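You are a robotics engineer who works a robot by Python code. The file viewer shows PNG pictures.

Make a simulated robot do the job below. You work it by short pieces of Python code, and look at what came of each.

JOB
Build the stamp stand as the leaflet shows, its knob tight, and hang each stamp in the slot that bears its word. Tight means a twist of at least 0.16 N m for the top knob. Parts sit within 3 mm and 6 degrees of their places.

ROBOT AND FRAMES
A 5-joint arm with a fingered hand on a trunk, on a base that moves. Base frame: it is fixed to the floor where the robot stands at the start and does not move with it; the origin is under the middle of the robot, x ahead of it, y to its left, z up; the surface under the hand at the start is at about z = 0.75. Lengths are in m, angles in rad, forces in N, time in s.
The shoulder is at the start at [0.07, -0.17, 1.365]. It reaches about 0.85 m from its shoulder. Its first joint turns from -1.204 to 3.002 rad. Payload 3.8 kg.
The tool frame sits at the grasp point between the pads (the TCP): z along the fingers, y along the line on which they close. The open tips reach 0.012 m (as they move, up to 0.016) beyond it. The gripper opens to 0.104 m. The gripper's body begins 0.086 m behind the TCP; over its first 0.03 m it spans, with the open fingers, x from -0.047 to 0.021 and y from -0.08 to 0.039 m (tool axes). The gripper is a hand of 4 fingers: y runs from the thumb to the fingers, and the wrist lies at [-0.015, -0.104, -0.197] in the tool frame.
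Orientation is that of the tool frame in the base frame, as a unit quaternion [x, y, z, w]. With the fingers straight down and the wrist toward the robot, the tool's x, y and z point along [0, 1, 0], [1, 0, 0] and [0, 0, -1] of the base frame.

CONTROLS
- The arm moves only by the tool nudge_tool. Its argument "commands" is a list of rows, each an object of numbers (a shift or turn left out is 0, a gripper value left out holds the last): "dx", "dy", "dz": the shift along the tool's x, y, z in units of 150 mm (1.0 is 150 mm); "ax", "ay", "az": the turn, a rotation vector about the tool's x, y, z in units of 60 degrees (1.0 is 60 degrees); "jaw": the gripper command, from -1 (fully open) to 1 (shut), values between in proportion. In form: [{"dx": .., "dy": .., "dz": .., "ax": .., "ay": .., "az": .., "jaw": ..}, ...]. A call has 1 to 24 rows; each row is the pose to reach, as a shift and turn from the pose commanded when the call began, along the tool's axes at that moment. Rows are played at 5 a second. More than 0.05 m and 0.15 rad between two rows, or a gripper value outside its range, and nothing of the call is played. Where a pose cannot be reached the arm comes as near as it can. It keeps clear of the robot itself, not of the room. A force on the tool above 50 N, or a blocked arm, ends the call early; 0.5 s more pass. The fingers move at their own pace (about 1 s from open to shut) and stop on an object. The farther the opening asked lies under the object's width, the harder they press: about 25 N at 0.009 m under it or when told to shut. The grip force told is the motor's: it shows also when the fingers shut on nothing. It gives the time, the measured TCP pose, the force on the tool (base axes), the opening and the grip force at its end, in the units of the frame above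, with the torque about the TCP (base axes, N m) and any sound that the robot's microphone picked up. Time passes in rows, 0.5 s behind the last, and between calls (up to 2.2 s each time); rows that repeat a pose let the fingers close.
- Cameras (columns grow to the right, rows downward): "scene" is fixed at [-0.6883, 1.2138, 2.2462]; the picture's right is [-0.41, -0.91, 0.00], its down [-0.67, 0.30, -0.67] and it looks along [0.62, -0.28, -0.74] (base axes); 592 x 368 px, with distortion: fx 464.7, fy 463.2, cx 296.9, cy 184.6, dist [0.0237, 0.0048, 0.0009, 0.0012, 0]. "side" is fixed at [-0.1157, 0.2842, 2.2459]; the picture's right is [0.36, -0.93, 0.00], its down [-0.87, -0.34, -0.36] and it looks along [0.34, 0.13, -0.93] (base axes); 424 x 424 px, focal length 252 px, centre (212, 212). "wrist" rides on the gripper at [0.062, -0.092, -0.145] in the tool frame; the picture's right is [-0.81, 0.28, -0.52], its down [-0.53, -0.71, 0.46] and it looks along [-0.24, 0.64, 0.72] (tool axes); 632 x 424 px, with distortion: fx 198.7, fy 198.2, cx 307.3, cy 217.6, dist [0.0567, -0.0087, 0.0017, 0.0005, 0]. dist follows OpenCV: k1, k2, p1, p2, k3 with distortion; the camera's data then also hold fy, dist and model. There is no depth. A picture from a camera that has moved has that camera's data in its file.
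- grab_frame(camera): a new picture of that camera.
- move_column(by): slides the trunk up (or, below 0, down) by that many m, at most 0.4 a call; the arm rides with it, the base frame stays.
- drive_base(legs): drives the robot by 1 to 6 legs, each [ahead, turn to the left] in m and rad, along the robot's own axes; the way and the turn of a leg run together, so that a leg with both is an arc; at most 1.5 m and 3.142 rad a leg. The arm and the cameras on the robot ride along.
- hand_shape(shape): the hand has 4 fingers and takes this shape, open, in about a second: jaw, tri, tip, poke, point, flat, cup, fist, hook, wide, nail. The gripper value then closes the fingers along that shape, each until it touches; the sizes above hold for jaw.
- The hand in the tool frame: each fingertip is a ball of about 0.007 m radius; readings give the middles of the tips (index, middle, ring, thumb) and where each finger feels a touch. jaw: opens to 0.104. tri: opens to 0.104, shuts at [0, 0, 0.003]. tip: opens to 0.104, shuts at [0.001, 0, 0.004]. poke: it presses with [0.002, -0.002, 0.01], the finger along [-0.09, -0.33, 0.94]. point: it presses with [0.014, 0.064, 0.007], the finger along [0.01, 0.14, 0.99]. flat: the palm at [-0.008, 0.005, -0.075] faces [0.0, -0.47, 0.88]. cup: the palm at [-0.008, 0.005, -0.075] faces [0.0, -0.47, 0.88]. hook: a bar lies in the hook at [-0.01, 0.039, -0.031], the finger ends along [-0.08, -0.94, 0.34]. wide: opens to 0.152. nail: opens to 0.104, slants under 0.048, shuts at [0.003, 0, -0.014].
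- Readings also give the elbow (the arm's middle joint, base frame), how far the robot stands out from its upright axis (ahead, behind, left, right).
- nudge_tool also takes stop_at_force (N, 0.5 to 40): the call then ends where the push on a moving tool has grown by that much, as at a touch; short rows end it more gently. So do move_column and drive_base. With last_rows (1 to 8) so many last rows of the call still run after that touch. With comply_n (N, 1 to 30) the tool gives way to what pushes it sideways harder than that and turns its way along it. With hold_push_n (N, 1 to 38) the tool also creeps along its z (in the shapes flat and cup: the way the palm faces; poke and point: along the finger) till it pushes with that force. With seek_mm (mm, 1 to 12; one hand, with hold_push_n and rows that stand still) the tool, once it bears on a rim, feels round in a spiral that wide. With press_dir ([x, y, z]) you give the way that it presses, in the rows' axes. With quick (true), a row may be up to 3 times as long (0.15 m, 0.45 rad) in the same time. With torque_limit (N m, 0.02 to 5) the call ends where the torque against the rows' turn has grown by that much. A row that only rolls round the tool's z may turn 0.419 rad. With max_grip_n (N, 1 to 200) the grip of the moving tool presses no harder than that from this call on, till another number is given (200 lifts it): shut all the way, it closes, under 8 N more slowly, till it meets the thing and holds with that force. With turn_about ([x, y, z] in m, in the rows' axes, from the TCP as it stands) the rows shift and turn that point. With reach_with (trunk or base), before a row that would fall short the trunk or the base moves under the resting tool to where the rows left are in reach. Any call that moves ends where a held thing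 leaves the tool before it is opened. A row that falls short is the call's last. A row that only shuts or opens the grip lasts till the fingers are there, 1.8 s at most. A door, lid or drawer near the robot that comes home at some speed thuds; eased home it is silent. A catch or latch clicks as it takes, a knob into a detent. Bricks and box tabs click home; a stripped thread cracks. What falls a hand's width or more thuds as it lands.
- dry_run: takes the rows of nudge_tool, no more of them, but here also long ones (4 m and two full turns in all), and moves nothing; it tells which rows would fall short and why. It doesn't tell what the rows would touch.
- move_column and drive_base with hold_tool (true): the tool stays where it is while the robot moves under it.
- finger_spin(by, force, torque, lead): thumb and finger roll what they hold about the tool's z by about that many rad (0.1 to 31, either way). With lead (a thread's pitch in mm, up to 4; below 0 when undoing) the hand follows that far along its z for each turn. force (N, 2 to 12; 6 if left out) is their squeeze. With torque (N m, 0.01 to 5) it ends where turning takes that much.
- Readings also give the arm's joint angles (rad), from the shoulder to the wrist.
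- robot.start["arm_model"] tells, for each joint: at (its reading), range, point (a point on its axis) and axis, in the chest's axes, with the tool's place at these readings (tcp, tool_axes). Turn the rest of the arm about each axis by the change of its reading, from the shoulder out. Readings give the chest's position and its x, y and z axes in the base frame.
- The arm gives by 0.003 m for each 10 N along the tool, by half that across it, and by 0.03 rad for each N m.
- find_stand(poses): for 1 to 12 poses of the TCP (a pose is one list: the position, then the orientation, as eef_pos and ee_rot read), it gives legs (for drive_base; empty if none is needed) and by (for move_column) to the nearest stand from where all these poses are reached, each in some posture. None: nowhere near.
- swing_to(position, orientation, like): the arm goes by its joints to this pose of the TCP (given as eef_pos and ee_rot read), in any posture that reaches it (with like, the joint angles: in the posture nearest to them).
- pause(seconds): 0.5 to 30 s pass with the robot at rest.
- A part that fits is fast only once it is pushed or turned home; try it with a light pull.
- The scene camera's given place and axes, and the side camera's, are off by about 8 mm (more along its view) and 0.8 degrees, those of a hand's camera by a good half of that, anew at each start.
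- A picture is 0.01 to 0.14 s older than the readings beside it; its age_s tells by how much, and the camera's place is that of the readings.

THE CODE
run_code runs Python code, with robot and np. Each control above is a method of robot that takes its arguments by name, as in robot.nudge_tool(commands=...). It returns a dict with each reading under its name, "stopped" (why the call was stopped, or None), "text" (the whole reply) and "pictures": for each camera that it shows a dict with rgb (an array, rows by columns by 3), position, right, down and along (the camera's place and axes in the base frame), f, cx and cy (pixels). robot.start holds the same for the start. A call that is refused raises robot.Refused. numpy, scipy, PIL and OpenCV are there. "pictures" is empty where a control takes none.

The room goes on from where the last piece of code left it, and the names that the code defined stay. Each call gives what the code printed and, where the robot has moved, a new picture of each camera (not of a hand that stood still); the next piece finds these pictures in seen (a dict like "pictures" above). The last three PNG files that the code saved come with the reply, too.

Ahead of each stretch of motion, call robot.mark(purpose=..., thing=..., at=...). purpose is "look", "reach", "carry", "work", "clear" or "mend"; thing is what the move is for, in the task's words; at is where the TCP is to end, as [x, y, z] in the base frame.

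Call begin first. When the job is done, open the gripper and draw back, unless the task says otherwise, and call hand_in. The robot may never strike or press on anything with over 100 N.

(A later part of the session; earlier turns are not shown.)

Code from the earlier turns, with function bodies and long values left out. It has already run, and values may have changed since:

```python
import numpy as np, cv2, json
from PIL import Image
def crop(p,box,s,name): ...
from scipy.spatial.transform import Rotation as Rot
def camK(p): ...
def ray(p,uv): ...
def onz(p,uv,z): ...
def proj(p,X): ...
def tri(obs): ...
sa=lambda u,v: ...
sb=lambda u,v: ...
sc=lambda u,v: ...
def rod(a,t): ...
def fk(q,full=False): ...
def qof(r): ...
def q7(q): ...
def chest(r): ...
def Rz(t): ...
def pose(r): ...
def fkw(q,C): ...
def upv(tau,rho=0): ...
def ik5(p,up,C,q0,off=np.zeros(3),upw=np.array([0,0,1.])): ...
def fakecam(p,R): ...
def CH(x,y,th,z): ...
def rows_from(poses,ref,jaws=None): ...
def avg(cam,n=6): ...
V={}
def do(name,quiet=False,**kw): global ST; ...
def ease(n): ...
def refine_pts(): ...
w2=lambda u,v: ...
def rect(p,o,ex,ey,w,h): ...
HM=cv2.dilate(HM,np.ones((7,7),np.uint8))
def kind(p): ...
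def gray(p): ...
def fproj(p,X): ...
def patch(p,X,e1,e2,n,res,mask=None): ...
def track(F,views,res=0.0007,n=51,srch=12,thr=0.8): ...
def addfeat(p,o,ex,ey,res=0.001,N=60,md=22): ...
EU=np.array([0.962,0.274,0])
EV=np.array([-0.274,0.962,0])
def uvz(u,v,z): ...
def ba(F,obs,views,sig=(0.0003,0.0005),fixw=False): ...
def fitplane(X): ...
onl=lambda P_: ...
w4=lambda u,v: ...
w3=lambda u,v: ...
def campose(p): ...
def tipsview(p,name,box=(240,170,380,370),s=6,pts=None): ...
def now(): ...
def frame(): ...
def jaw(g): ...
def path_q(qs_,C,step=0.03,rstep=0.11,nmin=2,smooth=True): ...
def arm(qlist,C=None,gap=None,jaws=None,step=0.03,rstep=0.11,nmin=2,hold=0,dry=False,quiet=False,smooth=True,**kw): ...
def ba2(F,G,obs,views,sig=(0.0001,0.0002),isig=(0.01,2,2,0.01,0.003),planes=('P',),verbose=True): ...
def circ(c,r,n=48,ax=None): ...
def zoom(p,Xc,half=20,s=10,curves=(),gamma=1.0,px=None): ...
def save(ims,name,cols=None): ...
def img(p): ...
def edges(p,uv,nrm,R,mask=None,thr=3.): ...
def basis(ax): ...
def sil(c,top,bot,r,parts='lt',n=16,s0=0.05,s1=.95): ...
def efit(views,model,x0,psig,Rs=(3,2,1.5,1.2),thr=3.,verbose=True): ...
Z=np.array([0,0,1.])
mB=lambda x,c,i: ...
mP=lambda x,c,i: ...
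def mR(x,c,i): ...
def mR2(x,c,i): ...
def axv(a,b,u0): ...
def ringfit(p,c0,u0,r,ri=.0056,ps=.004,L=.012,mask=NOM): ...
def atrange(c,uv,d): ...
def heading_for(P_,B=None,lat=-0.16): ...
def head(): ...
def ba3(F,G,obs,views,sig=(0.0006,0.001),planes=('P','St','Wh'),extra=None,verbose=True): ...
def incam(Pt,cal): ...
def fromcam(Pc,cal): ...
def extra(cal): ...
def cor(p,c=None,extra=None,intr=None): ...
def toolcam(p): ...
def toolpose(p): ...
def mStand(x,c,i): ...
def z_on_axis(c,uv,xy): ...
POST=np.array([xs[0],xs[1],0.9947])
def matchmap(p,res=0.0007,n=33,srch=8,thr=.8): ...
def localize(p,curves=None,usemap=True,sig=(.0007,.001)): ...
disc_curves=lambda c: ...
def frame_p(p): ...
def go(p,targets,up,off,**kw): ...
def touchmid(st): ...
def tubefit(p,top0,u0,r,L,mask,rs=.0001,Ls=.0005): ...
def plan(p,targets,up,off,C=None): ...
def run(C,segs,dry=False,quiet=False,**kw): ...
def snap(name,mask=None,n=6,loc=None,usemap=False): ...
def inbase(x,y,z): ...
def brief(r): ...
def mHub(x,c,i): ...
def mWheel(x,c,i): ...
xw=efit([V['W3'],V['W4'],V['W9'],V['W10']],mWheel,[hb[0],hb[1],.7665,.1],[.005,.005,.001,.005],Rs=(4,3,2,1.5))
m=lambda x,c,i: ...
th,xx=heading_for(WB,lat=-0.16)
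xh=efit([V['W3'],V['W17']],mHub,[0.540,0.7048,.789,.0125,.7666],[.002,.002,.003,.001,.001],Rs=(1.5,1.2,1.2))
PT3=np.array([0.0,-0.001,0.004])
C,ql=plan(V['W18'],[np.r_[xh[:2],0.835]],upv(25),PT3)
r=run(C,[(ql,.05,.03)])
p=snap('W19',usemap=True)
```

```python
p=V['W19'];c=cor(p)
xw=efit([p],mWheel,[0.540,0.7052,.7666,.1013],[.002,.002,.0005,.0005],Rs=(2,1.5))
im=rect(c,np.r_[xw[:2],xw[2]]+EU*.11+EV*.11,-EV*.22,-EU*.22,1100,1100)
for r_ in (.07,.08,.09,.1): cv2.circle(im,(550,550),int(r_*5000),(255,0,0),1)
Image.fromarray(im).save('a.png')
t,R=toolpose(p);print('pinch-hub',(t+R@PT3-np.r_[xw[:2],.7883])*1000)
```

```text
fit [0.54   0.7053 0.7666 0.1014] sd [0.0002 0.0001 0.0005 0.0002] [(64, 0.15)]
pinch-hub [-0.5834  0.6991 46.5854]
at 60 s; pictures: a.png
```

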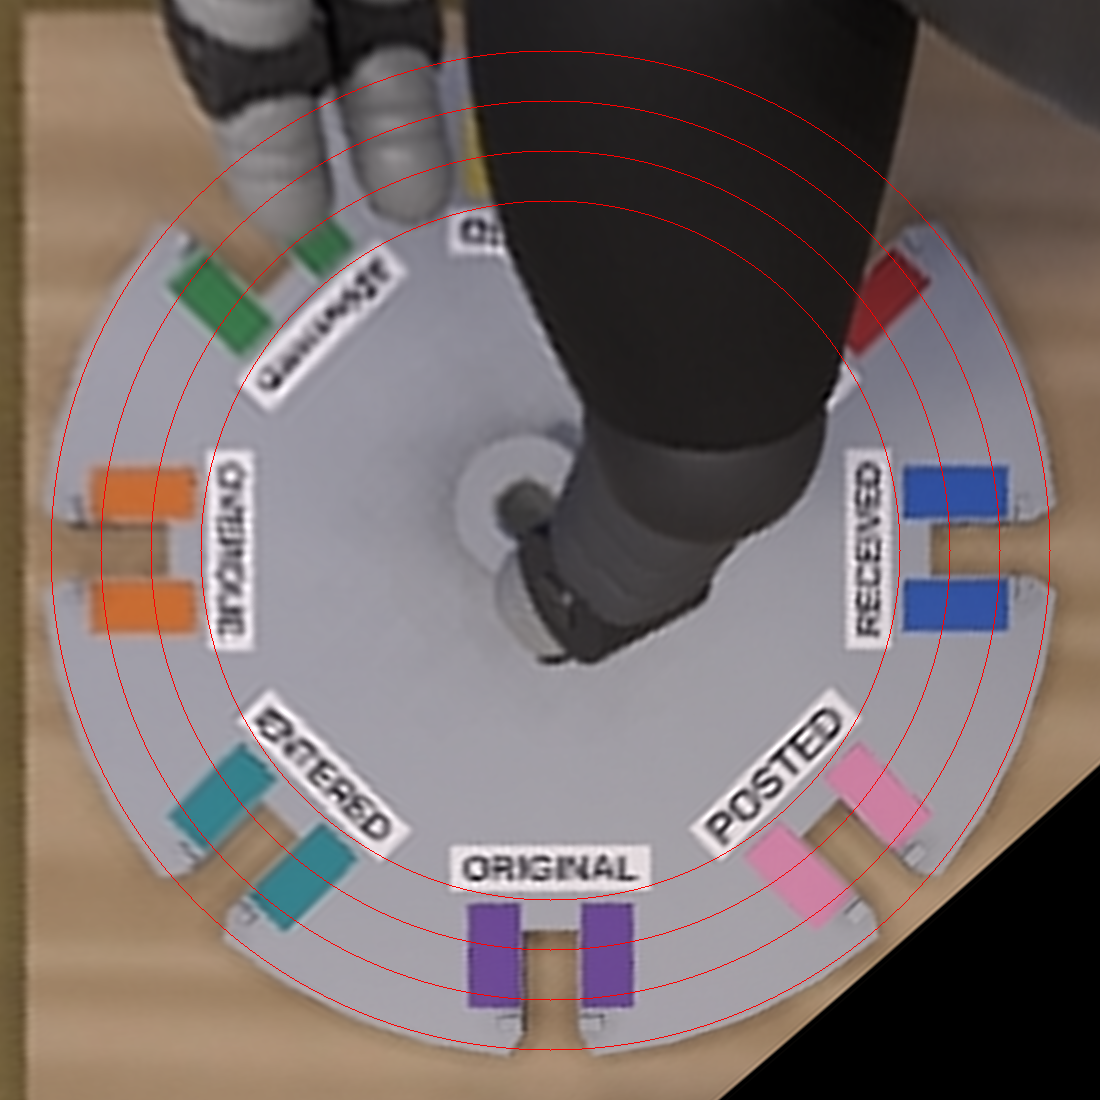

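```python
def wheel_curves(Rw,n,rp0,rp1,ph0=0):
    out=[]
    for k in range(n):
        a=ph0+2*np.pi*k/n;er=np.array([np.cos(a),np.sin(a),0]);et=np.array([-np.sin(a),np.cos(a),0])
        s=np.linspace(.2,.8,5)[:,None]
        for sg in(1,-1):
            out.append(er*(rp0+(rp1-rp0)*s)+et*sg*.0167)
            out.append(er*rp0+et*sg*(.0062+.0105*s[::2]));out.append(er*rp1+et*sg*(.0062+.0105*s[::2]))
    return out
BIGC=wheel_curves(.1014,8,.071,.0915)
def wheelfit(p,c0,R0_,curves,ps=(.004,.15,.15),scale=False,verbose=True,Rs=(3,2,1.5,1.2)):
    def geo(x): return x[:3],Rot.from_rotvec(x[3:6]).as_matrix()@R0_
    def m(x,c,i):
        t_,R_=geo(x);return [t_+cu@R_.T for cu in curves]
    pp=np.broadcast_to(ps[0],3)
    x=efit([p],m,np.r_[c0,0,0,0],[*pp,ps[1],ps[1],ps[2]],Rs=Rs,thr=8,verbose=verbose)
    return geo(x)+(m(x,0,0),)
# slot 0 = RECEIVED, counter-clockwise: URGENT, CHECKED, APPROVED, OVERDUE, ENTERED, ORIGINAL, POSTED
cw,Rw,cu=wheelfit(p,[0.540,0.7053,.7666],Rz(np.arctan2(-EV[1],-EV[0])),BIGC);print(cw,Rw[:,2])
r=do('move_column',by=-0.0545,stop_at_force=3)
p=snap('W20',mask=V['W6']['mask'])
t,R=toolpose(p)
cw,Rw,cu=wheelfit(toolcam(p),R.T@(cw-t),R.T@Rw,BIGC);print('in tool',cw,Rw[:,2],'hub at pinch level',cw+Rw[:,2]*((PT3-cw)@Rw[:,2]),(PT3-cw)@Rw[:,2],r['fingertips'])
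save([zoom(toolcam(p),cw,125,4,cu,.9)],'a.png')
```

```text
fit [ 0.54    0.7052  0.7668 -0.0008  0.002   0.0028] sd [0.0001 0.0001 0.0002 0.003  0.0038 0.0009] [(126, 0.15)]
[0.54   0.7052 0.7668] [0.002  0.0008 1.    ]
t=63.5 p=[0.5414, 0.705, 0.7836] F=[1.3, 1.1, -0.5] T=[-0.06, 0.02, 0.0] gap=0.0503 grip=0.0 xyh=[0.1911, 0.0491, 1.313] q [ 0.66   0.044  0.92  -0.82   0.709] cz 1.2335  
fit [-0.0065 -0.0012  0.0176 -0.0007 -0.0009 -0.0012] sd [0.0001 0.0001 0.0001 0.002  0.0024 0.001 ] [(133, 0.17)]
in tool [-0.0065 -0.0012  0.0176] [ 0.4221  0.0001 -0.9065] hub at pinch level [-0.0002 -0.0012  0.0039] 0.015092690872522853 [[0.0093, 0.0324, 0.004], [-0.0091, 0.0326, 0.0036], [-0.0246, -0.007, -0.0566], [0.0, -0.034, 0.0024]]
at 64 s; pictures: scene, wrist, side, a.png
```

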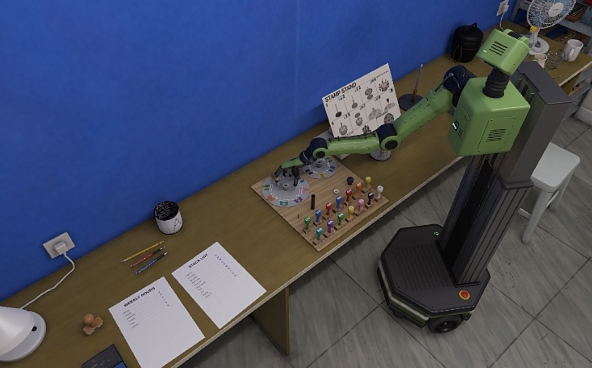

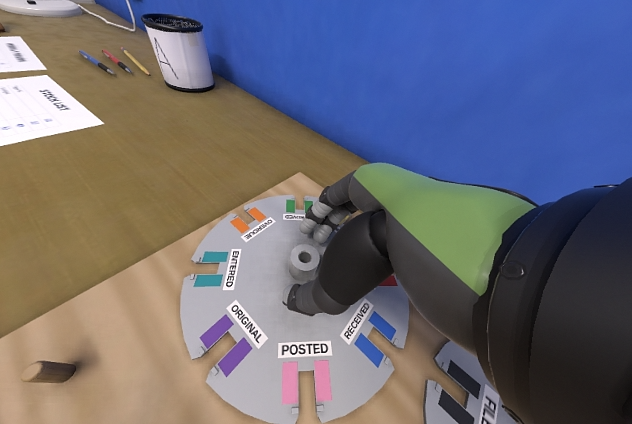

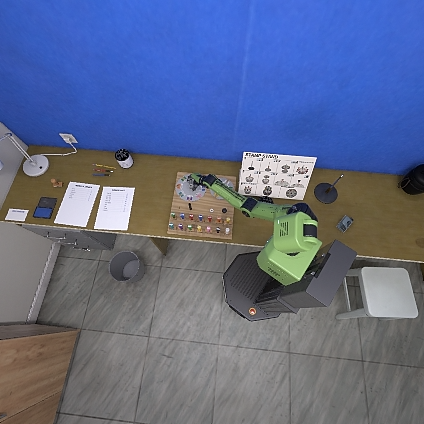

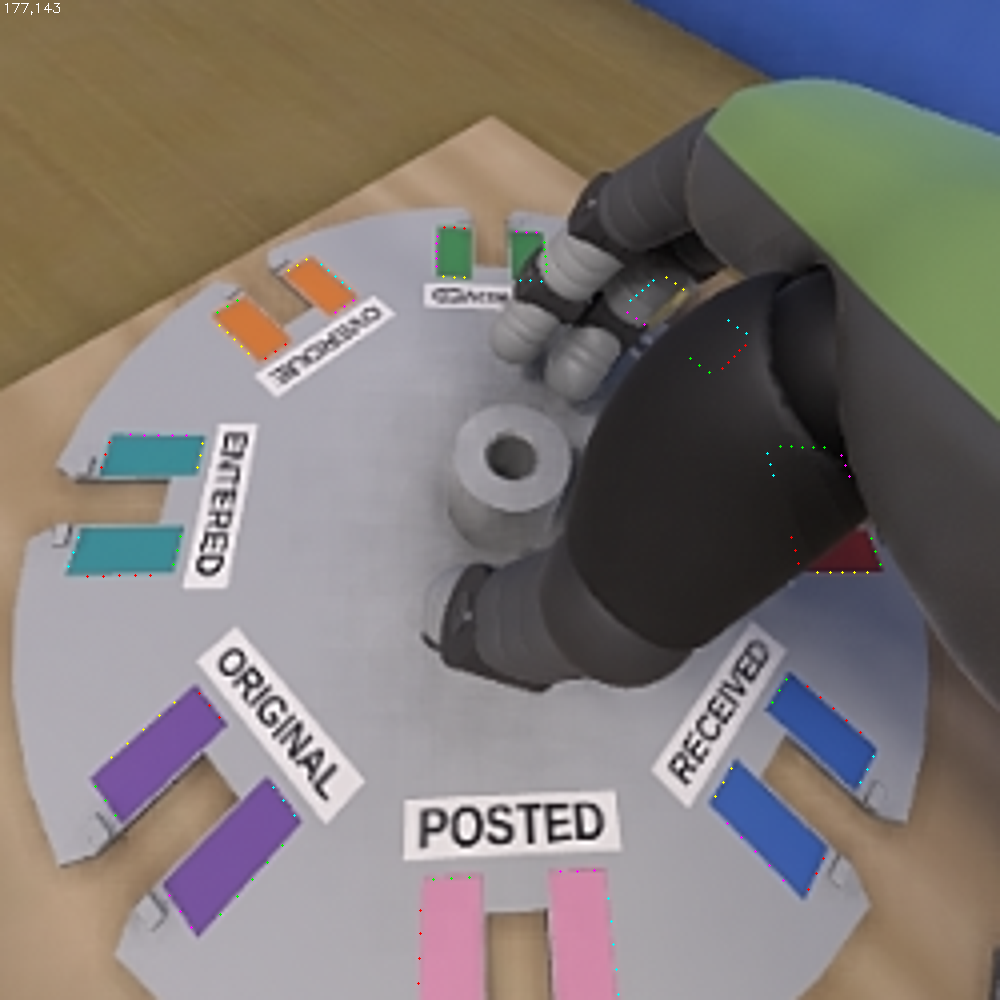

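```python
C,ql=plan(p,[t+R@PT3-Z*.0027],R.T@Z,PT3)
r=run(C,[(ql,.04,.01),('wait',1,.04),('wait',1,'shut'),('wait',1,'shut')],max_grip_n=15)
print(r['fingertips'])
p=snap('W21',mask=V['W6']['mask'])
cw,Rw,cu=wheelfit(toolcam(p),cw-Rw[:,2]*-.0027,Rw,BIGC);print('in tool',cw,Rw[:,2])
save([zoom(toolcam(p),cw,60,7,cu,.9)],'a.png')
```

```text
t=65.8 p=[0.5406, 0.7053, 0.7809] F=[-1.3, 0.4, -0.1] Fm=[-0.11, 0.39, -0.02] T=[0.0, -0.01, 0.02] gap=0.0188 grip=15.1 xyh=[0.1911, 0.0491, 1.313] touch=[[0.006, 0.0115, 0.0028], [-0.0063, 0.0118, 0.0043], None, [-0.0008, -0.0125, 0.0033]] q [ 0.661  0.042  0.904 -0.806  0.709] cz 1.2335  
  rows 4 tcp [0.5422 0.7054 0.7829] err mm [0.08   0.7929 0.089 ]
[[0.0092, 0.0141, 0.0035], [-0.0093, 0.0163, 0.003], [-0.0257, -0.0065, -0.0618], [0.0001, -0.0169, 0.0036]]
fit [-0.0058 -0.0012  0.0141  0.0008  0.0021  0.0026] sd [0.0001 0.     0.0001 0.0021 0.0026 0.0012] [(132, 0.2)]
in tool [-0.0058 -0.0012  0.0141] [ 0.4203  0.0019 -0.9074]
at 66 s; pictures: scene, wrist, side, a.png
```

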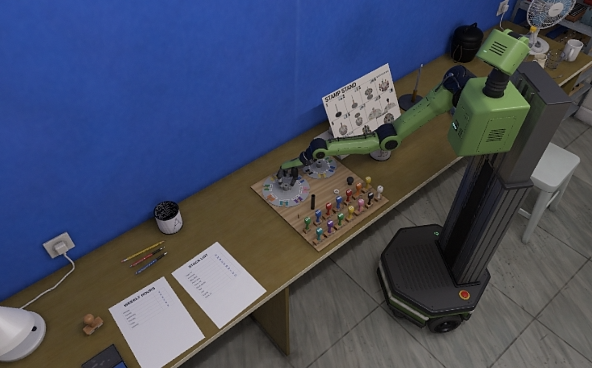

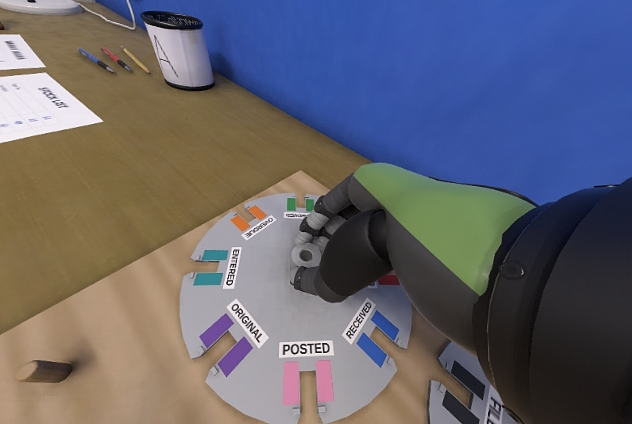

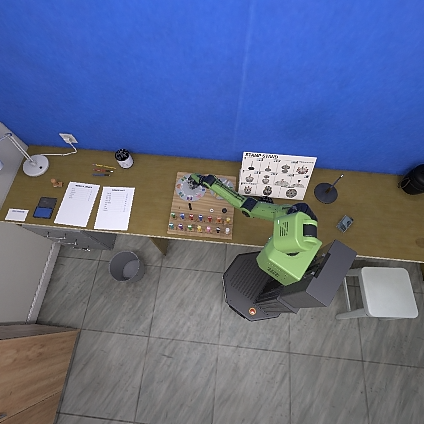

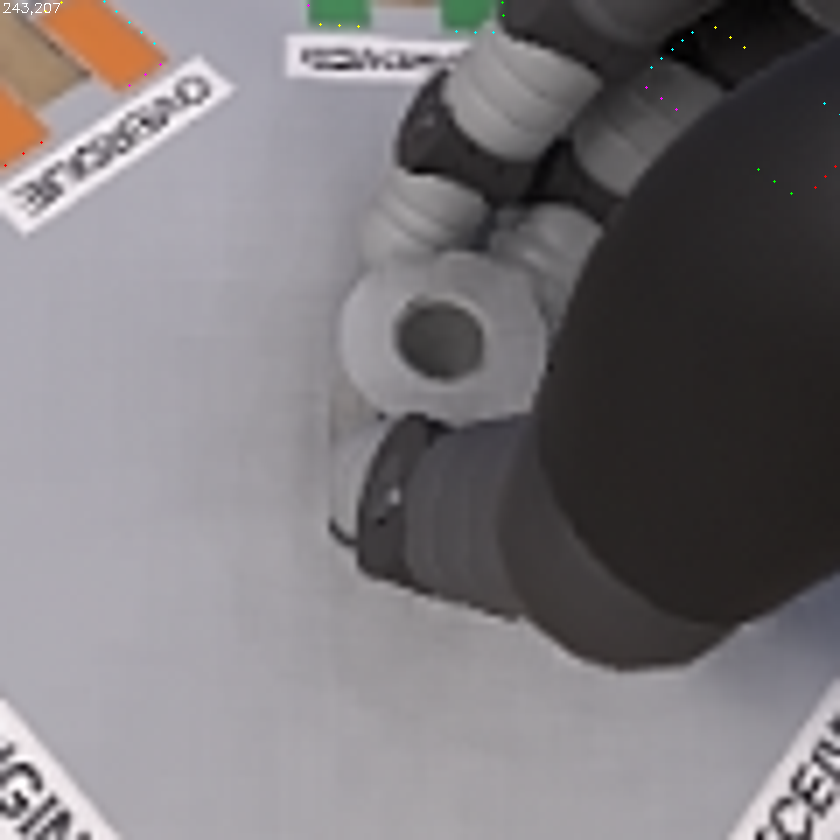

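```python
robot.mark(purpose='carry',thing='big wheel',at=[0.8285,-0.1294,1.03])
r=do('move_column',by=0.25)
p=snap('W22',mask=V['W6']['mask'])
cw,Rw,cu=wheelfit(toolcam(p),cw,Rw,BIGC,Rs=(4,3,2,1.5));print('in tool',cw,Rw[:,2],r['fingertips'])
t,R=toolpose(p);print('axis world',R@Rw[:,2])
save([zoom(toolcam(p),cw,125,3,cu,.9)],'a.png')
```

```text
t=69.5 p=[0.5423, 0.7046, 1.0301] F=[0.4, -0.3, -2.3] T=[0.0, -0.03, 0.0] gap=0.0172 grip=14.5 xyh=[0.1911, 0.0491, 1.313] touch=[[0.0054, 0.0102, 0.0024], [-0.0093, 0.0112, 0.0033], None, [-0.0002, -0.0118, 0.0031]] q [ 0.658  0.044  0.92  -0.82   0.71 ] cz 1.4818  
fit [-0.0067 -0.0015  0.015   0.0005  0.0597  0.0548] sd [0.0001 0.0001 0.0001 0.0021 0.0021 0.0011] [(132, 0.22)]
in tool [-0.0067 -0.0015  0.015 ] [ 0.3646  0.0239 -0.9309] [[0.0089, 0.0127, 0.0035], [-0.0093, 0.0163, 0.003], [-0.0256, -0.0038, -0.0657], [0.0001, -0.0169, 0.0036]]
axis world [ 0.0614 -0.0276  0.9977]
at 69 s; pictures: scene, wrist, side, a.png
```

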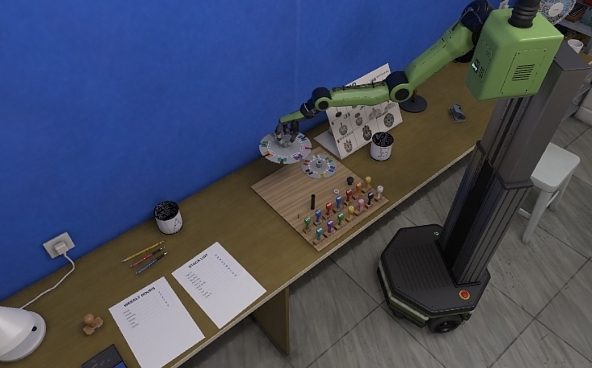

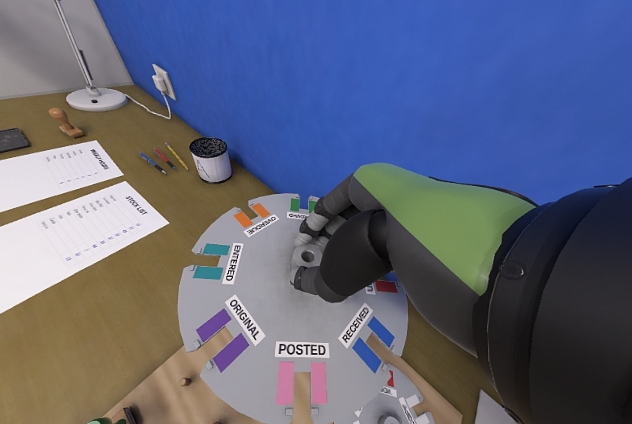

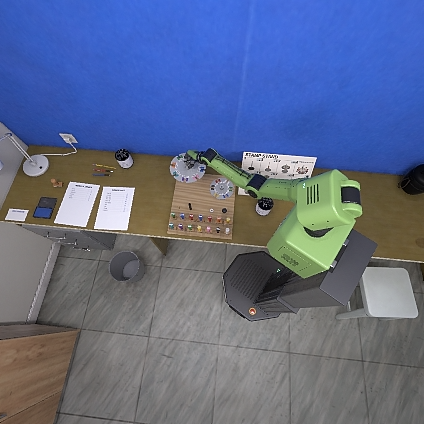

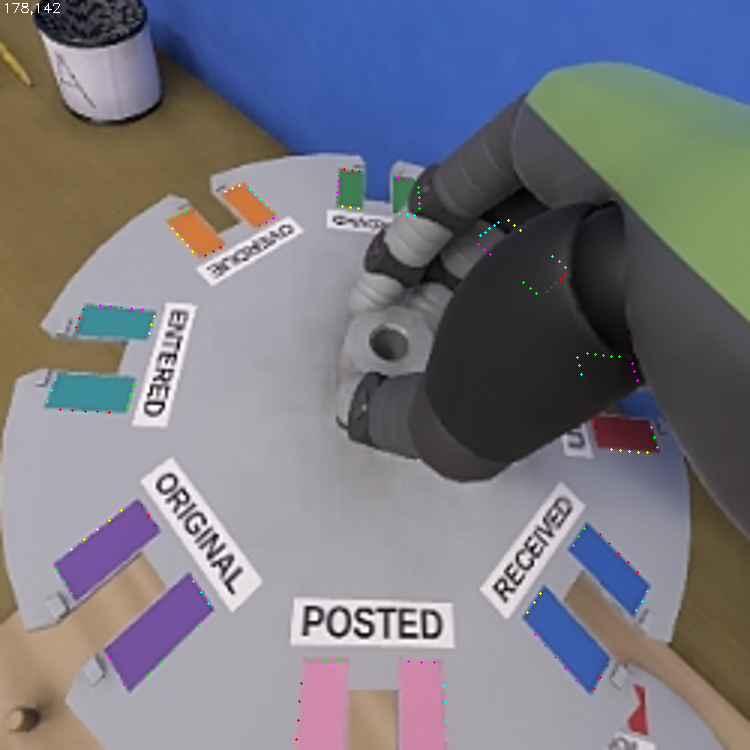

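```python
th,xx=heading_for(POST,lat=-0.165)
C,ql=plan(p,[inbase(xx-0.06,-.165,1.045)],Rw[:,2],cw)
r=run(C,[(ql,None,.035)])
r=do('drive_base',legs=[[0.0,float(th-head())]])
MW=V['W6']['mask'].copy();cv2.fillPoly(MW,[fproj(cor(toolcam(p)),cw+circ([0,0,0],.106)@Rw.T).astype(np.int32)],1)
p=snap('W23',mask=MW,usemap=True)
cw,Rw,cu=wheelfit(dict(toolcam(p),mask=V['W6']['mask']),cw,Rw,BIGC,Rs=(4,3,2,1.5));print('in tool',cw,Rw[:,2],r['fingertips'])
t,R=toolpose(p);print('axis world',R@Rw[:,2],'centre',t+R@cw)
save([zoom(toolcam(p),cw,125,3,cu,.9)],'a.png')
```

```text
t=70.9 p=[0.5009, 0.5657, 1.0632] F=[0.5, 0.7, -2.8] T=[0.0, 0.01, 0.0] gap=0.0172 grip=14.7 xyh=[0.1911, 0.0491, 1.313] touch=[[0.0061, 0.0103, 0.0027], [-0.0083, 0.0117, 0.003], None, [0.0002, -0.0117, 0.0036]] q [ 0.213  0.054  1.752 -1.211  0.634] cz 1.4807  
  rows 5 tcp [0.5019 0.567  1.0634] err mm [-0.7042  0.9425  2.0131]
t=74.9 p=[0.7676, -0.1342, 1.0616] F=[0.1, -0.1, -3.1] T=[0.02, -0.02, 0.01] gap=0.0173 grip=14.9 xyh=[0.1929, 0.0453, -0.029] touch=[[0.0056, 0.0094, 0.0022], [-0.0093, 0.0116, 0.0048], None, [-0.0001, -0.0114, 0.0018]] q [ 0.211  0.054  1.751 -1.204  0.639] cz 1.4815  
loc [ 0.0003  0.0009 -0.0001 -0.0002  0.0006 -0.001 ] 25 0.03 0 
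fit [-0.006  -0.001   0.0156  0.0022  0.0654 -0.0047] sd [0.0001 0.0001 0.0001 0.002  0.002  0.0011] [(136, 0.21)]
in tool [-0.006  -0.001   0.0156] [ 0.3031  0.0244 -0.9527] [[0.0079, 0.013, 0.0038], [-0.0093, 0.0155, 0.0037], [-0.0256, -0.0038, -0.0657], [0.0001, -0.0169, 0.0036]]
axis world [-0.0378 -0.0559  0.9977] centre [ 0.7667 -0.1346  1.0449]
at 75 s; pictures: scene, wrist, side, a.png
```

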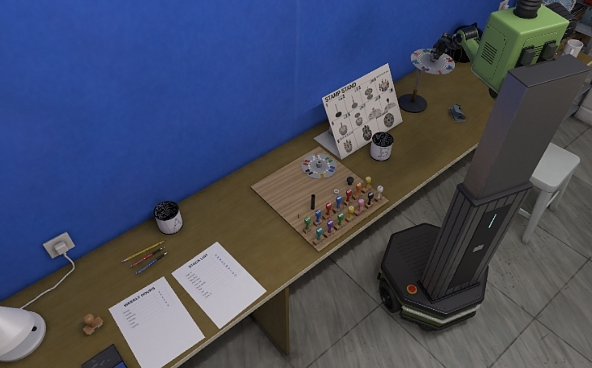

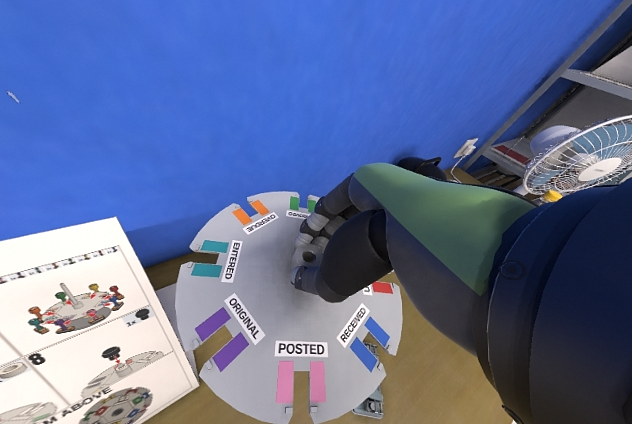

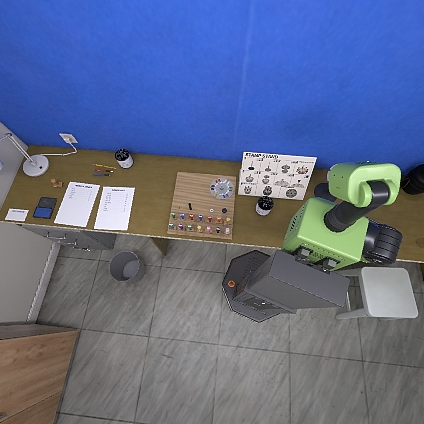

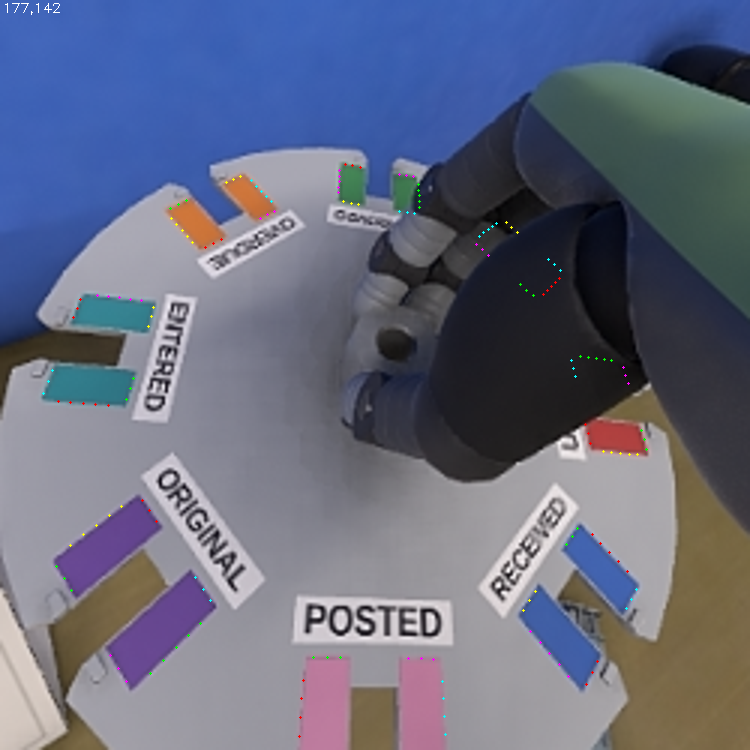

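```python
def wheelstate(p,cw,Rw,curves,mask=None):
    cw,Rw,cu=wheelfit(dict(toolcam(p),mask=V['W6']['mask'] if mask is None else mask),cw,Rw,curves,Rs=(4,3,2,1.5),verbose=False)
    t,R=toolpose(p);b=cw-Rw[:,2]*.003
    print('in tool',cw,Rw[:,2],'| axis world',R@Rw[:,2],'bore-post mm',(t+R@b-POST)*1000);return cw,Rw,cu
def creep(a,deg): return Rot.from_rotvec([0,np.radians(deg),0]).apply(a)
print(creep(Rw[:,2],1.2))
C,ql=plan(p,[POST+[-.012,0,.02],POST+Z*.005],creep(Rw[:,2],1.2),cw-Rw[:,2]*.003)
r=run(C,[(ql,None,.018)])
p=snap('W24',mask=MW,usemap=True)
cw,Rw,cu=wheelstate(p,cw,Rw,BIGC)
save([zoom(toolcam(p),cw,125,3,cu,.9)],'a.png')
```

```text
[ 0.2831  0.0244 -0.9588]
t=76.4 p=[0.8295, -0.1269, 1.0191] F=[-0.6, -0.4, -2.4] T=[-0.04, 0.01, 0.02] gap=0.0173 grip=14.2 xyh=[0.1929, 0.0453, -0.029] touch=[[0.006, 0.0094, 0.0033], [-0.008, 0.0121, 0.0043], None, [0.0002, -0.0119, 0.0025]] q [ 0.403  0.024  1.346 -1.026  0.482] cz 1.4815  
  rows 5 tcp [ 0.8286 -0.1281  1.019 ] err mm [-1.0342  0.282  -0.3362]
loc [-0.0001 -0.0005  0.0001  0.0006  0.0003 -0.0001] 7 0.07 0 
in tool [-0.0055 -0.0012  0.0156] [ 0.2989  0.0188 -0.9541] | axis world [-0.0008  0.0138  0.9999] bore-post mm [-0.2946  0.9074  5.0467]
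at 76 s; pictures: scene, wrist, side, a.png
```

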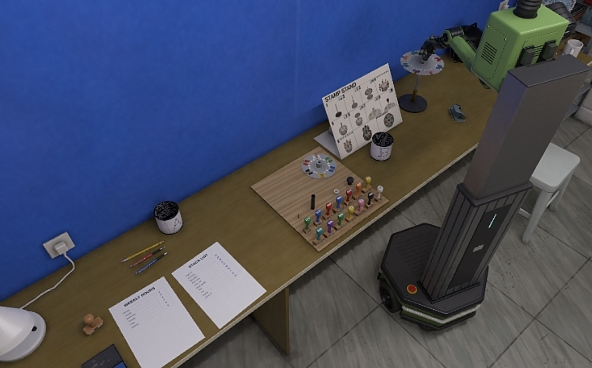

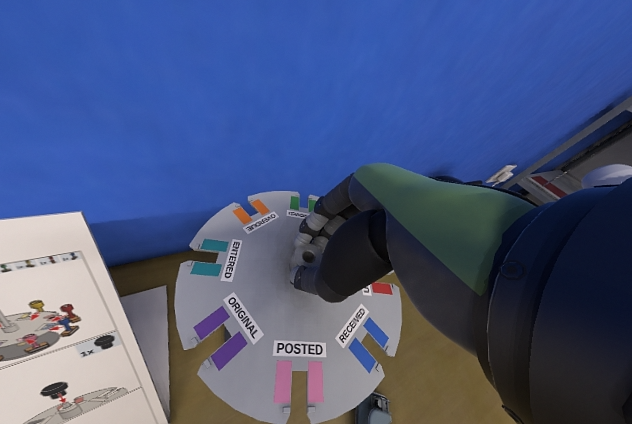

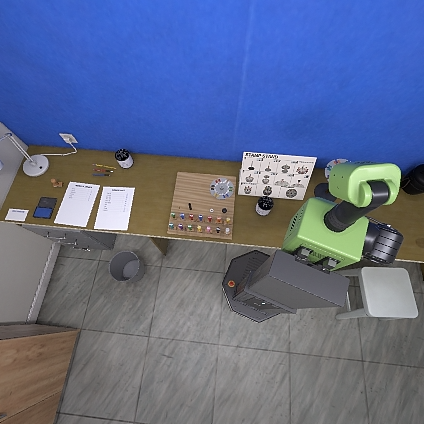

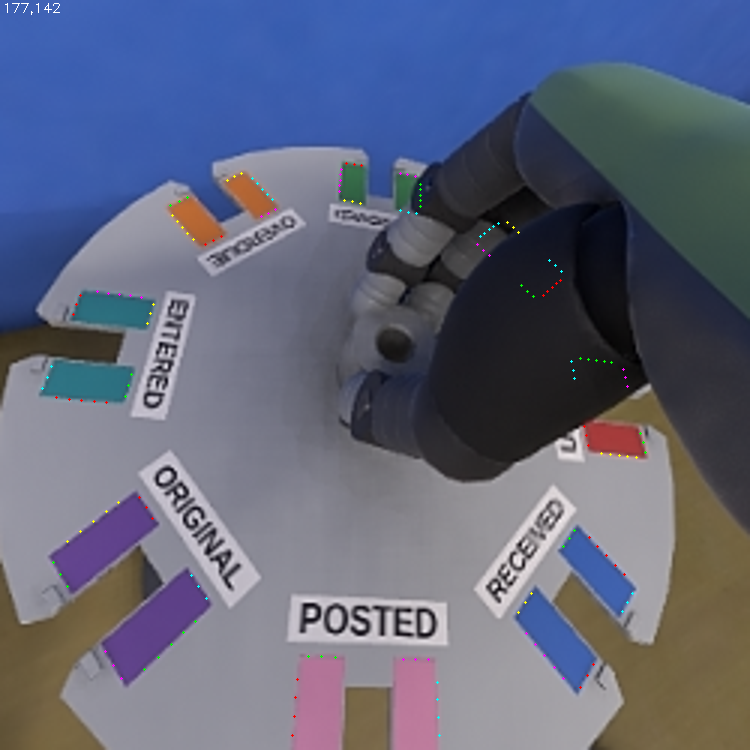

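```python
C,ql=plan(p,[POST+Z*.001,POST-Z*.02,POST-Z*.044],Rw[:,2],cw-Rw[:,2]*.003)
r=run(C,[(ql,None,.006)],stop_at_force=3)
p=snap('W25',mask=MW,usemap=True)
cw,Rw,cu=wheelstate(p,cw,Rw,BIGC)
save([zoom(toolcam(p),cw,60,6,cu,.7,px=(310,230))],'a.png')
```

```text
t=79.0 p=[0.8293, -0.1279, 0.9688] F=[-0.2, 0.4, -2.9] T=[0.0, 0.02, -0.04] gap=0.0173 grip=14.7 xyh=[0.1929, 0.0453, -0.029] touch=[[0.0073, 0.0092, 0.0025], [-0.0078, 0.0125, 0.0035], None, [-0.0002, -0.0104, 0.0028]] q [ 0.408  0.024  1.162 -0.855  0.503] cz 1.4815  
  rows 9 tcp [ 0.8303 -0.1299  0.9713] err mm [ 0.7739 -0.6338  1.111 ]
loc [-0.0001  0.001  -0.0007 -0.0006 -0.0003 -0.0003] 2 0.05 0 
in tool [-0.0052 -0.0012  0.0156] [ 0.2983  0.0268 -0.9541] | axis world [ 0.0104 -0.0024  0.9999] bore-post mm [ -0.5613  -0.0376 -42.9756]
at 79 s; pictures: scene, wrist, side, a.png
```

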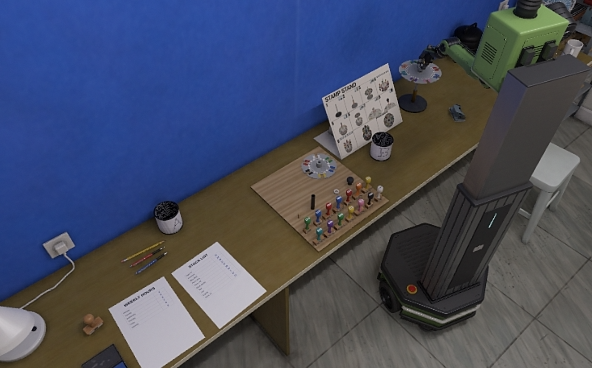

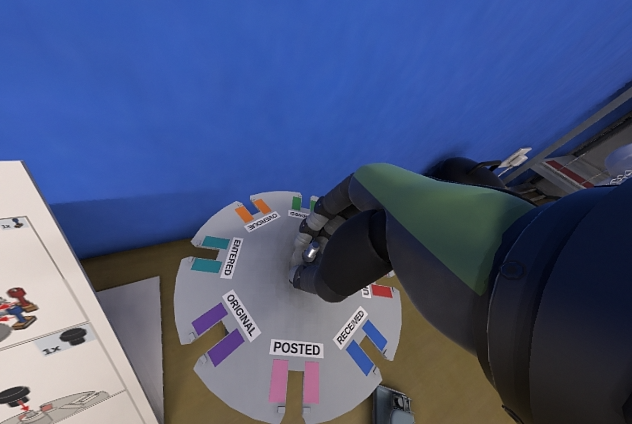

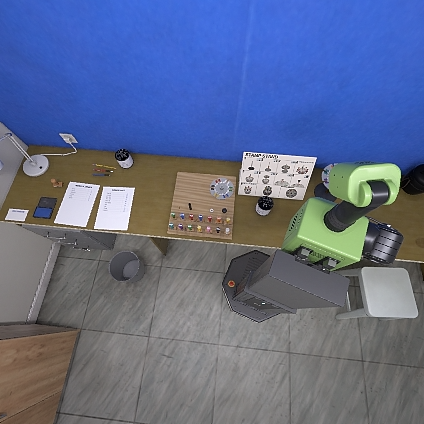

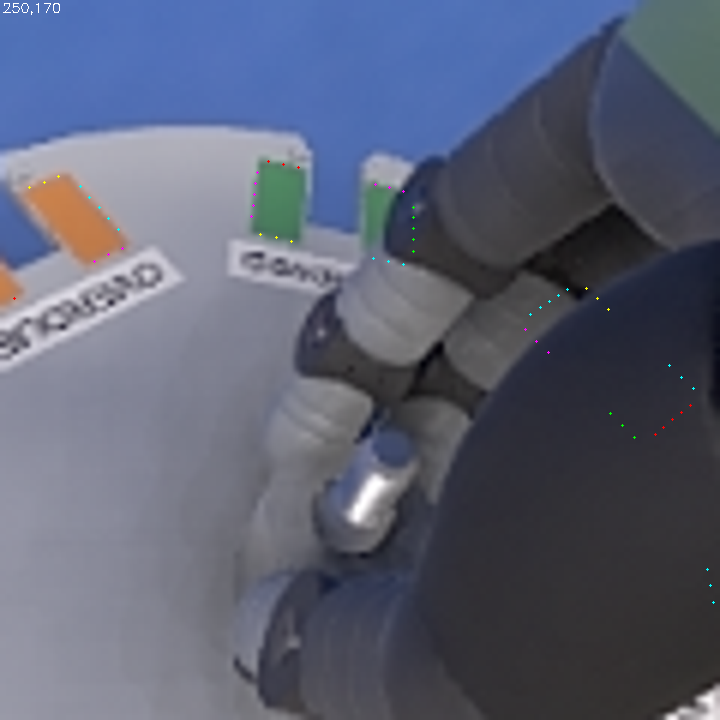

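```python
off=cw+Rw[:,2]*.0125;t,R=toolpose(p);z0=(t+R@off)[2]
C,ql=plan(p,[np.r_[POST[:2],z0-.006],np.r_[POST[:2],z0-.016]],[upv(22,1.3),upv(26,1.3)],off)
r=run(C,[(ql,'shut',.006,.045),('wait',2,'shut')],max_grip_n=11)
p=snap('W26',mask=MW,usemap=True)
Rg=Rot.from_rotvec([0,-np.radians(6),0]).as_matrix()
cw2,Rw2,cu=wheelstate(p,off+Rg@(cw-off),Rg@Rw,BIGC)
save([zoom(toolcam(p),cw,125,3,cu,.8)],'a.png')
```

```text
t=80.4 p=[0.8298, -0.13, 0.953] F=[0.8, 0.6, -2.4] Fm=[0.15, 0.23, -1.95] T=[-0.02, -0.02, 0.0] gap=0.018 grip=10.7 xyh=[0.1929, 0.0453, -0.029] touch=[[0.0064, 0.0101, 0.0029], [-0.0079, 0.0107, 0.0025], None, [0.0003, -0.0116, 0.0014]] q [ 0.365  0.031  1.126 -0.703  0.703] cz 1.4815  
  rows 7 tcp [ 0.8288 -0.1308  0.9534] err mm [-0.1727 -0.6527 -1.8321]
loc [0. 0. 0. 0. 0. 0.] 0  0 
in tool [-0.0073 -0.0015  0.0149] [ 0.4033  0.0373 -0.9143] | axis world [-0.0068 -0.0369  0.9993] bore-post mm [ -0.617   -0.7525 -60.9396]
at 80 s; pictures: scene, wrist, side, a.png
```

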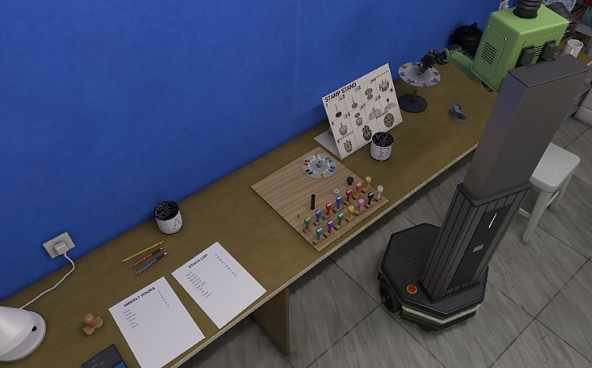

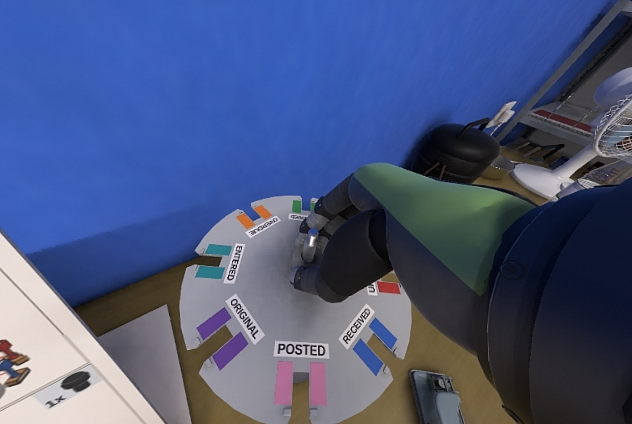

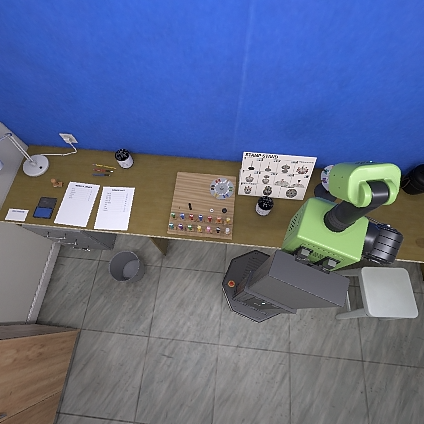

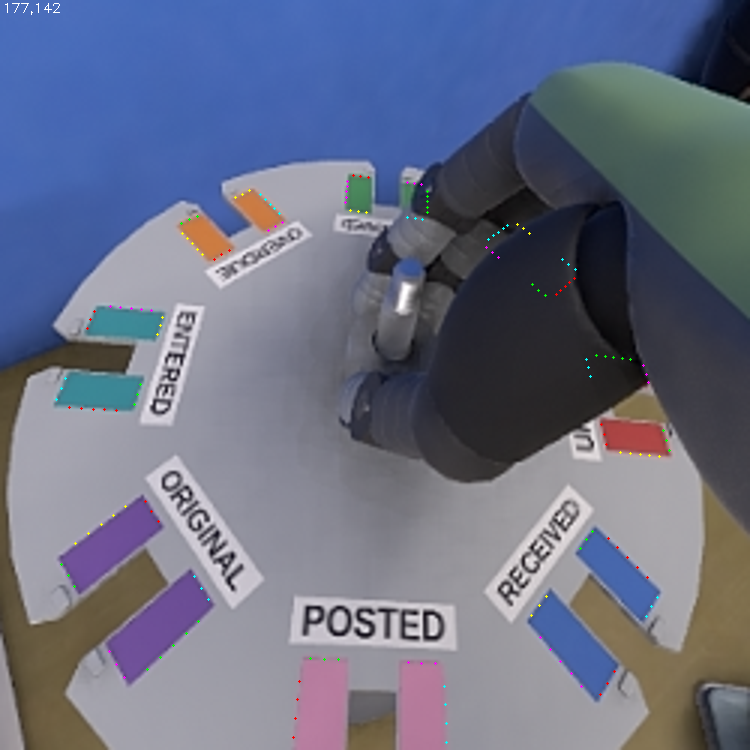

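```python
r=do('move_column',by=-0.100,stop_at_force=4)
p=snap('W27',mask=MW)
cw2,Rw2,cu=wheelstate(p,cw2,Rw2,BIGC)
t,R=toolpose(p);print('disc top',t+R@cw2)
```

```text
t=86.9 p=[0.8303, -0.1289, 0.8597] F=[0.6, 1.1, -1.3] T=[-0.01, 0.0, -0.01] gap=0.0182 grip=10.7 xyh=[0.1929, 0.0453, -0.029] touch=[[0.0055, 0.0088, 0.0029], [-0.0087, 0.0123, 0.0033], None, [0.0, -0.0124, 0.0027]] q [ 0.365  0.031  1.126 -0.705  0.702] cz 1.3862 STOP: the force on the tool changed by as much as was asked; the commanded pose is now the measured one 
in tool [-0.008  -0.0019  0.0149] [ 0.4089  0.0472 -0.9114] | axis world [ 0.0038 -0.0349  0.9994] bore-post mm [  -0.1612   -0.1359 -154.3018]
disc top [ 0.8283 -0.1296  0.8434]
at 87 s; pictures: scene, wrist, side
```

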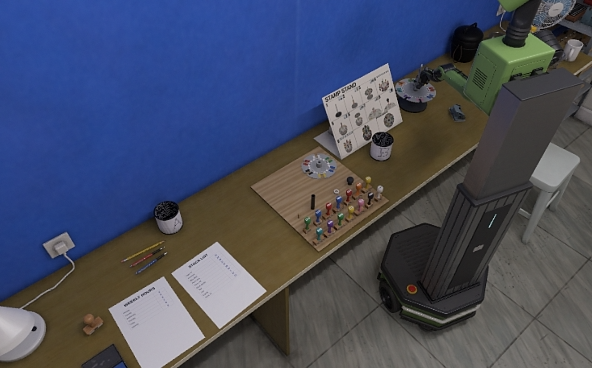

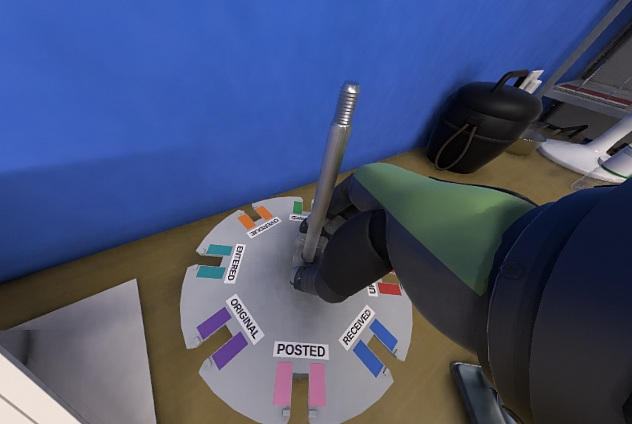

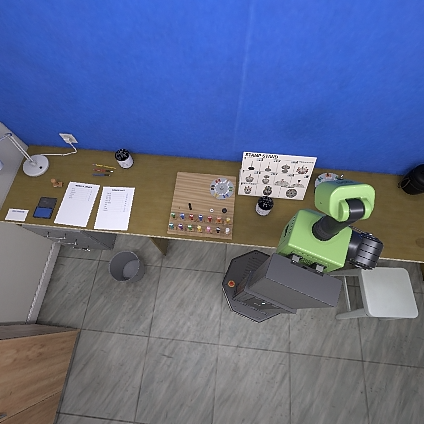

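```python
BIGW=['RECEIVED','URGENT','CHECKED','APPROVED','OVERDUE','ENTERED','ORIGINAL','POSTED']
Rww=R@Rw2;a0=np.degrees(np.arctan2(Rww[1,0],Rww[0,0]));print({w:round((a0+45*i)%360) for i,w in enumerate(BIGW)})
def side_view(p,Xc,w=.07,h=.1,res=.0001):
    c=cor(p);v=Xc-c['position'];v/=np.linalg.norm(v);e1=np.cross(v,Z);e1/=np.linalg.norm(e1);e2=np.cross(v,e1)
    print('elev',np.degrees(np.arcsin(-v[2])).round(1),'dist',np.linalg.norm(Xc-c['position']).round(3))
    return rect(c,Xc-e1*w/2-e2*h/2,e1*w,e2*h,int(w/res*.6),int(h/res*.6))
save([side_view(V[k],uvz(u,v,.80)) for k,u,v in [('W7',.419,.6035),('W17',.419,.436),('W17',.419,.38),('W3',.484,.38)]],'a.png')
```

```text
{'RECEIVED': 206, 'URGENT': 251, 'CHECKED': 296, 'APPROVED': 341, 'OVERDUE': 26, 'ENTERED': 71, 'ORIGINAL': 116, 'POSTED': 161}
elev 55.7 dist 0.215
elev 58.2 dist 0.353
elev 65.2 dist 0.331
elev 51.8 dist 0.385
at 87 s; pictures: a.png
```

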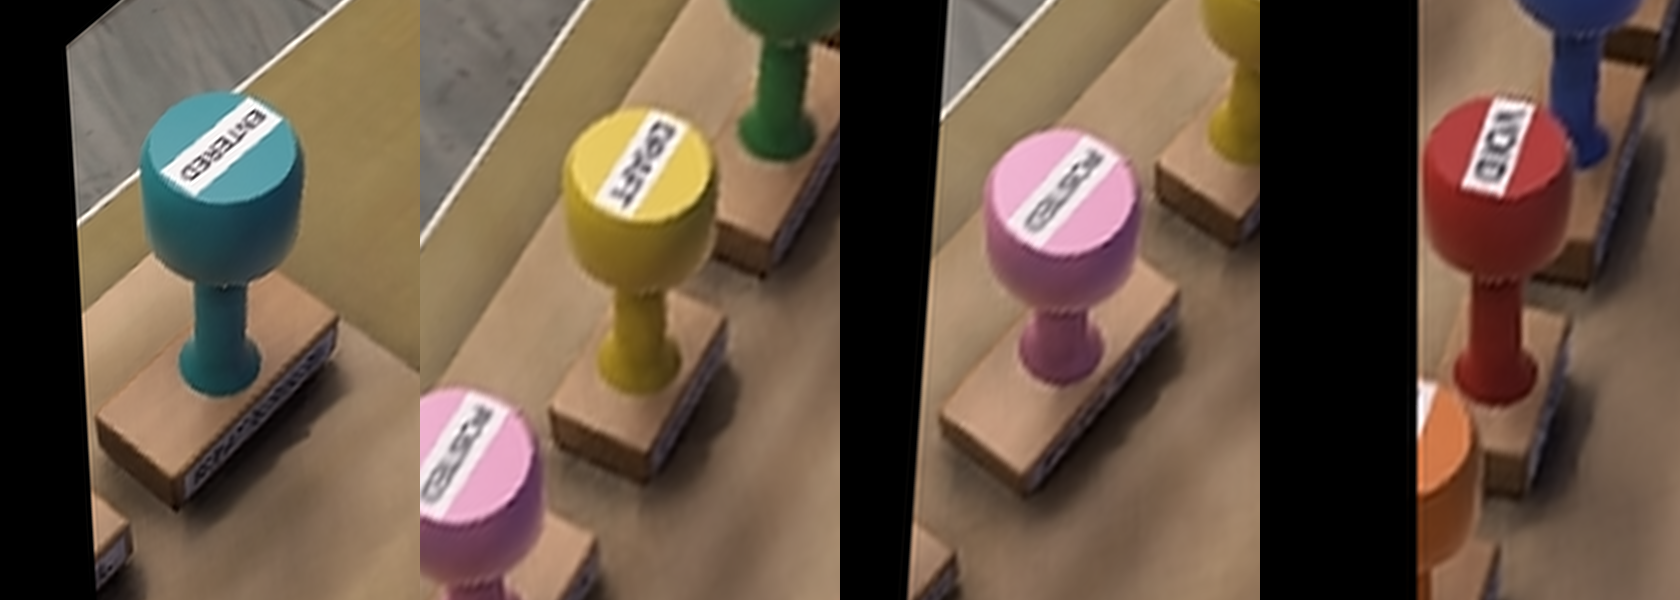

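```python
def env(c,base,ax,zs,rs,e0=None):
    "outline of a turned shape: two polylines"
    dr=np.gradient(rs,zs);out=[[],[]]
    v=c['position']-base;h=v@ax;w=v-ax*h;D=np.linalg.norm(w);e1=w/D;e2=np.cross(ax,e1)
    ca=np.clip((rs+dr*(h-zs))/D,-1,1);a=np.arccos(ca)
    return [base+zs[:,None]*ax+rs[:,None]*(np.cos(a)[:,None]*e1+sg*np.sin(a)[:,None]*e2) for sg in(1,-1)]
def boxtop(ctr,Rm,L,Wd,n=7):
    s=np.linspace(-.85,.85,n)[:,None];ex,ey=Rm[:,0],Rm[:,1]
    return [ctr+ex*L*s+ey*Wd*sg for sg in(1,-1)]+[ctr+ey*Wd*s[::2]+ex*L*sg for sg in(1,-1)]
def mSt(x,c,i):
    top=np.r_[x[:2],x[2]];Rm=Rz(x[3]);Rh,zc,b,n_,rt,rn,zb,Lb,Wb,rf=x[4:14]
    zs=-zc-b*np.linspace(-.2,.8,14);rs=Rh*(1-np.abs((zs+zc)/b)**n_)**(1/n_)
    out=env(c,top,Z,zs,rs)+[circ(top,rt,24)]+sil(c,top-Z*.040,top-Z*.052,rn,'l',n=5)+boxtop(top-Z*zb,Rm,Lb,Wb)+sil(c,top-Z*(zb-.003),top-Z*zb,rf,'b',n=8)
    return out
x0=[*uvz(.419,.6035,.8376),np.arctan2(EV[1],EV[0]),.0125,.007,.019,2.2,.0108,.0045,.063,.022,.009,.0072]
for k in('W7','W8','W9'): V[k].setdefault('ext',np.zeros(6))
xs_=efit([V['W7'],V['W9'],V['W6'],V['W17']],mSt,x0,[.003,.003,.001,.1,.001,.003,.003,.3,.001,.001,.003,.003,.002,.001],Rs=(4,3,2,1.5,1.2))
save([zoom(V[k],np.r_[xs_[:2],.805],h_,s_,mSt(xs_,cor(V[k]),0),.8) for k,h_,s_ in(('W7',64,5),('W9',32,10))],'a.png')
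```

```text
fit [0.2378 0.6975 0.8378 1.8554 0.0118 0.0151 0.0073 3.5645 0.0104 0.0044 0.0594 0.0226 0.0092 0.0072] sd [0.0001 0.0001 0.0002 0.004  0.     0.0005 0.0011 0.3529 0.     0.     0.0002 0.0001 0.0001 0.0001] [(87, 0.2), (90, 0.2), (88, 0.15), (86, 0.22)]
at 87 s; pictures: a.png
```

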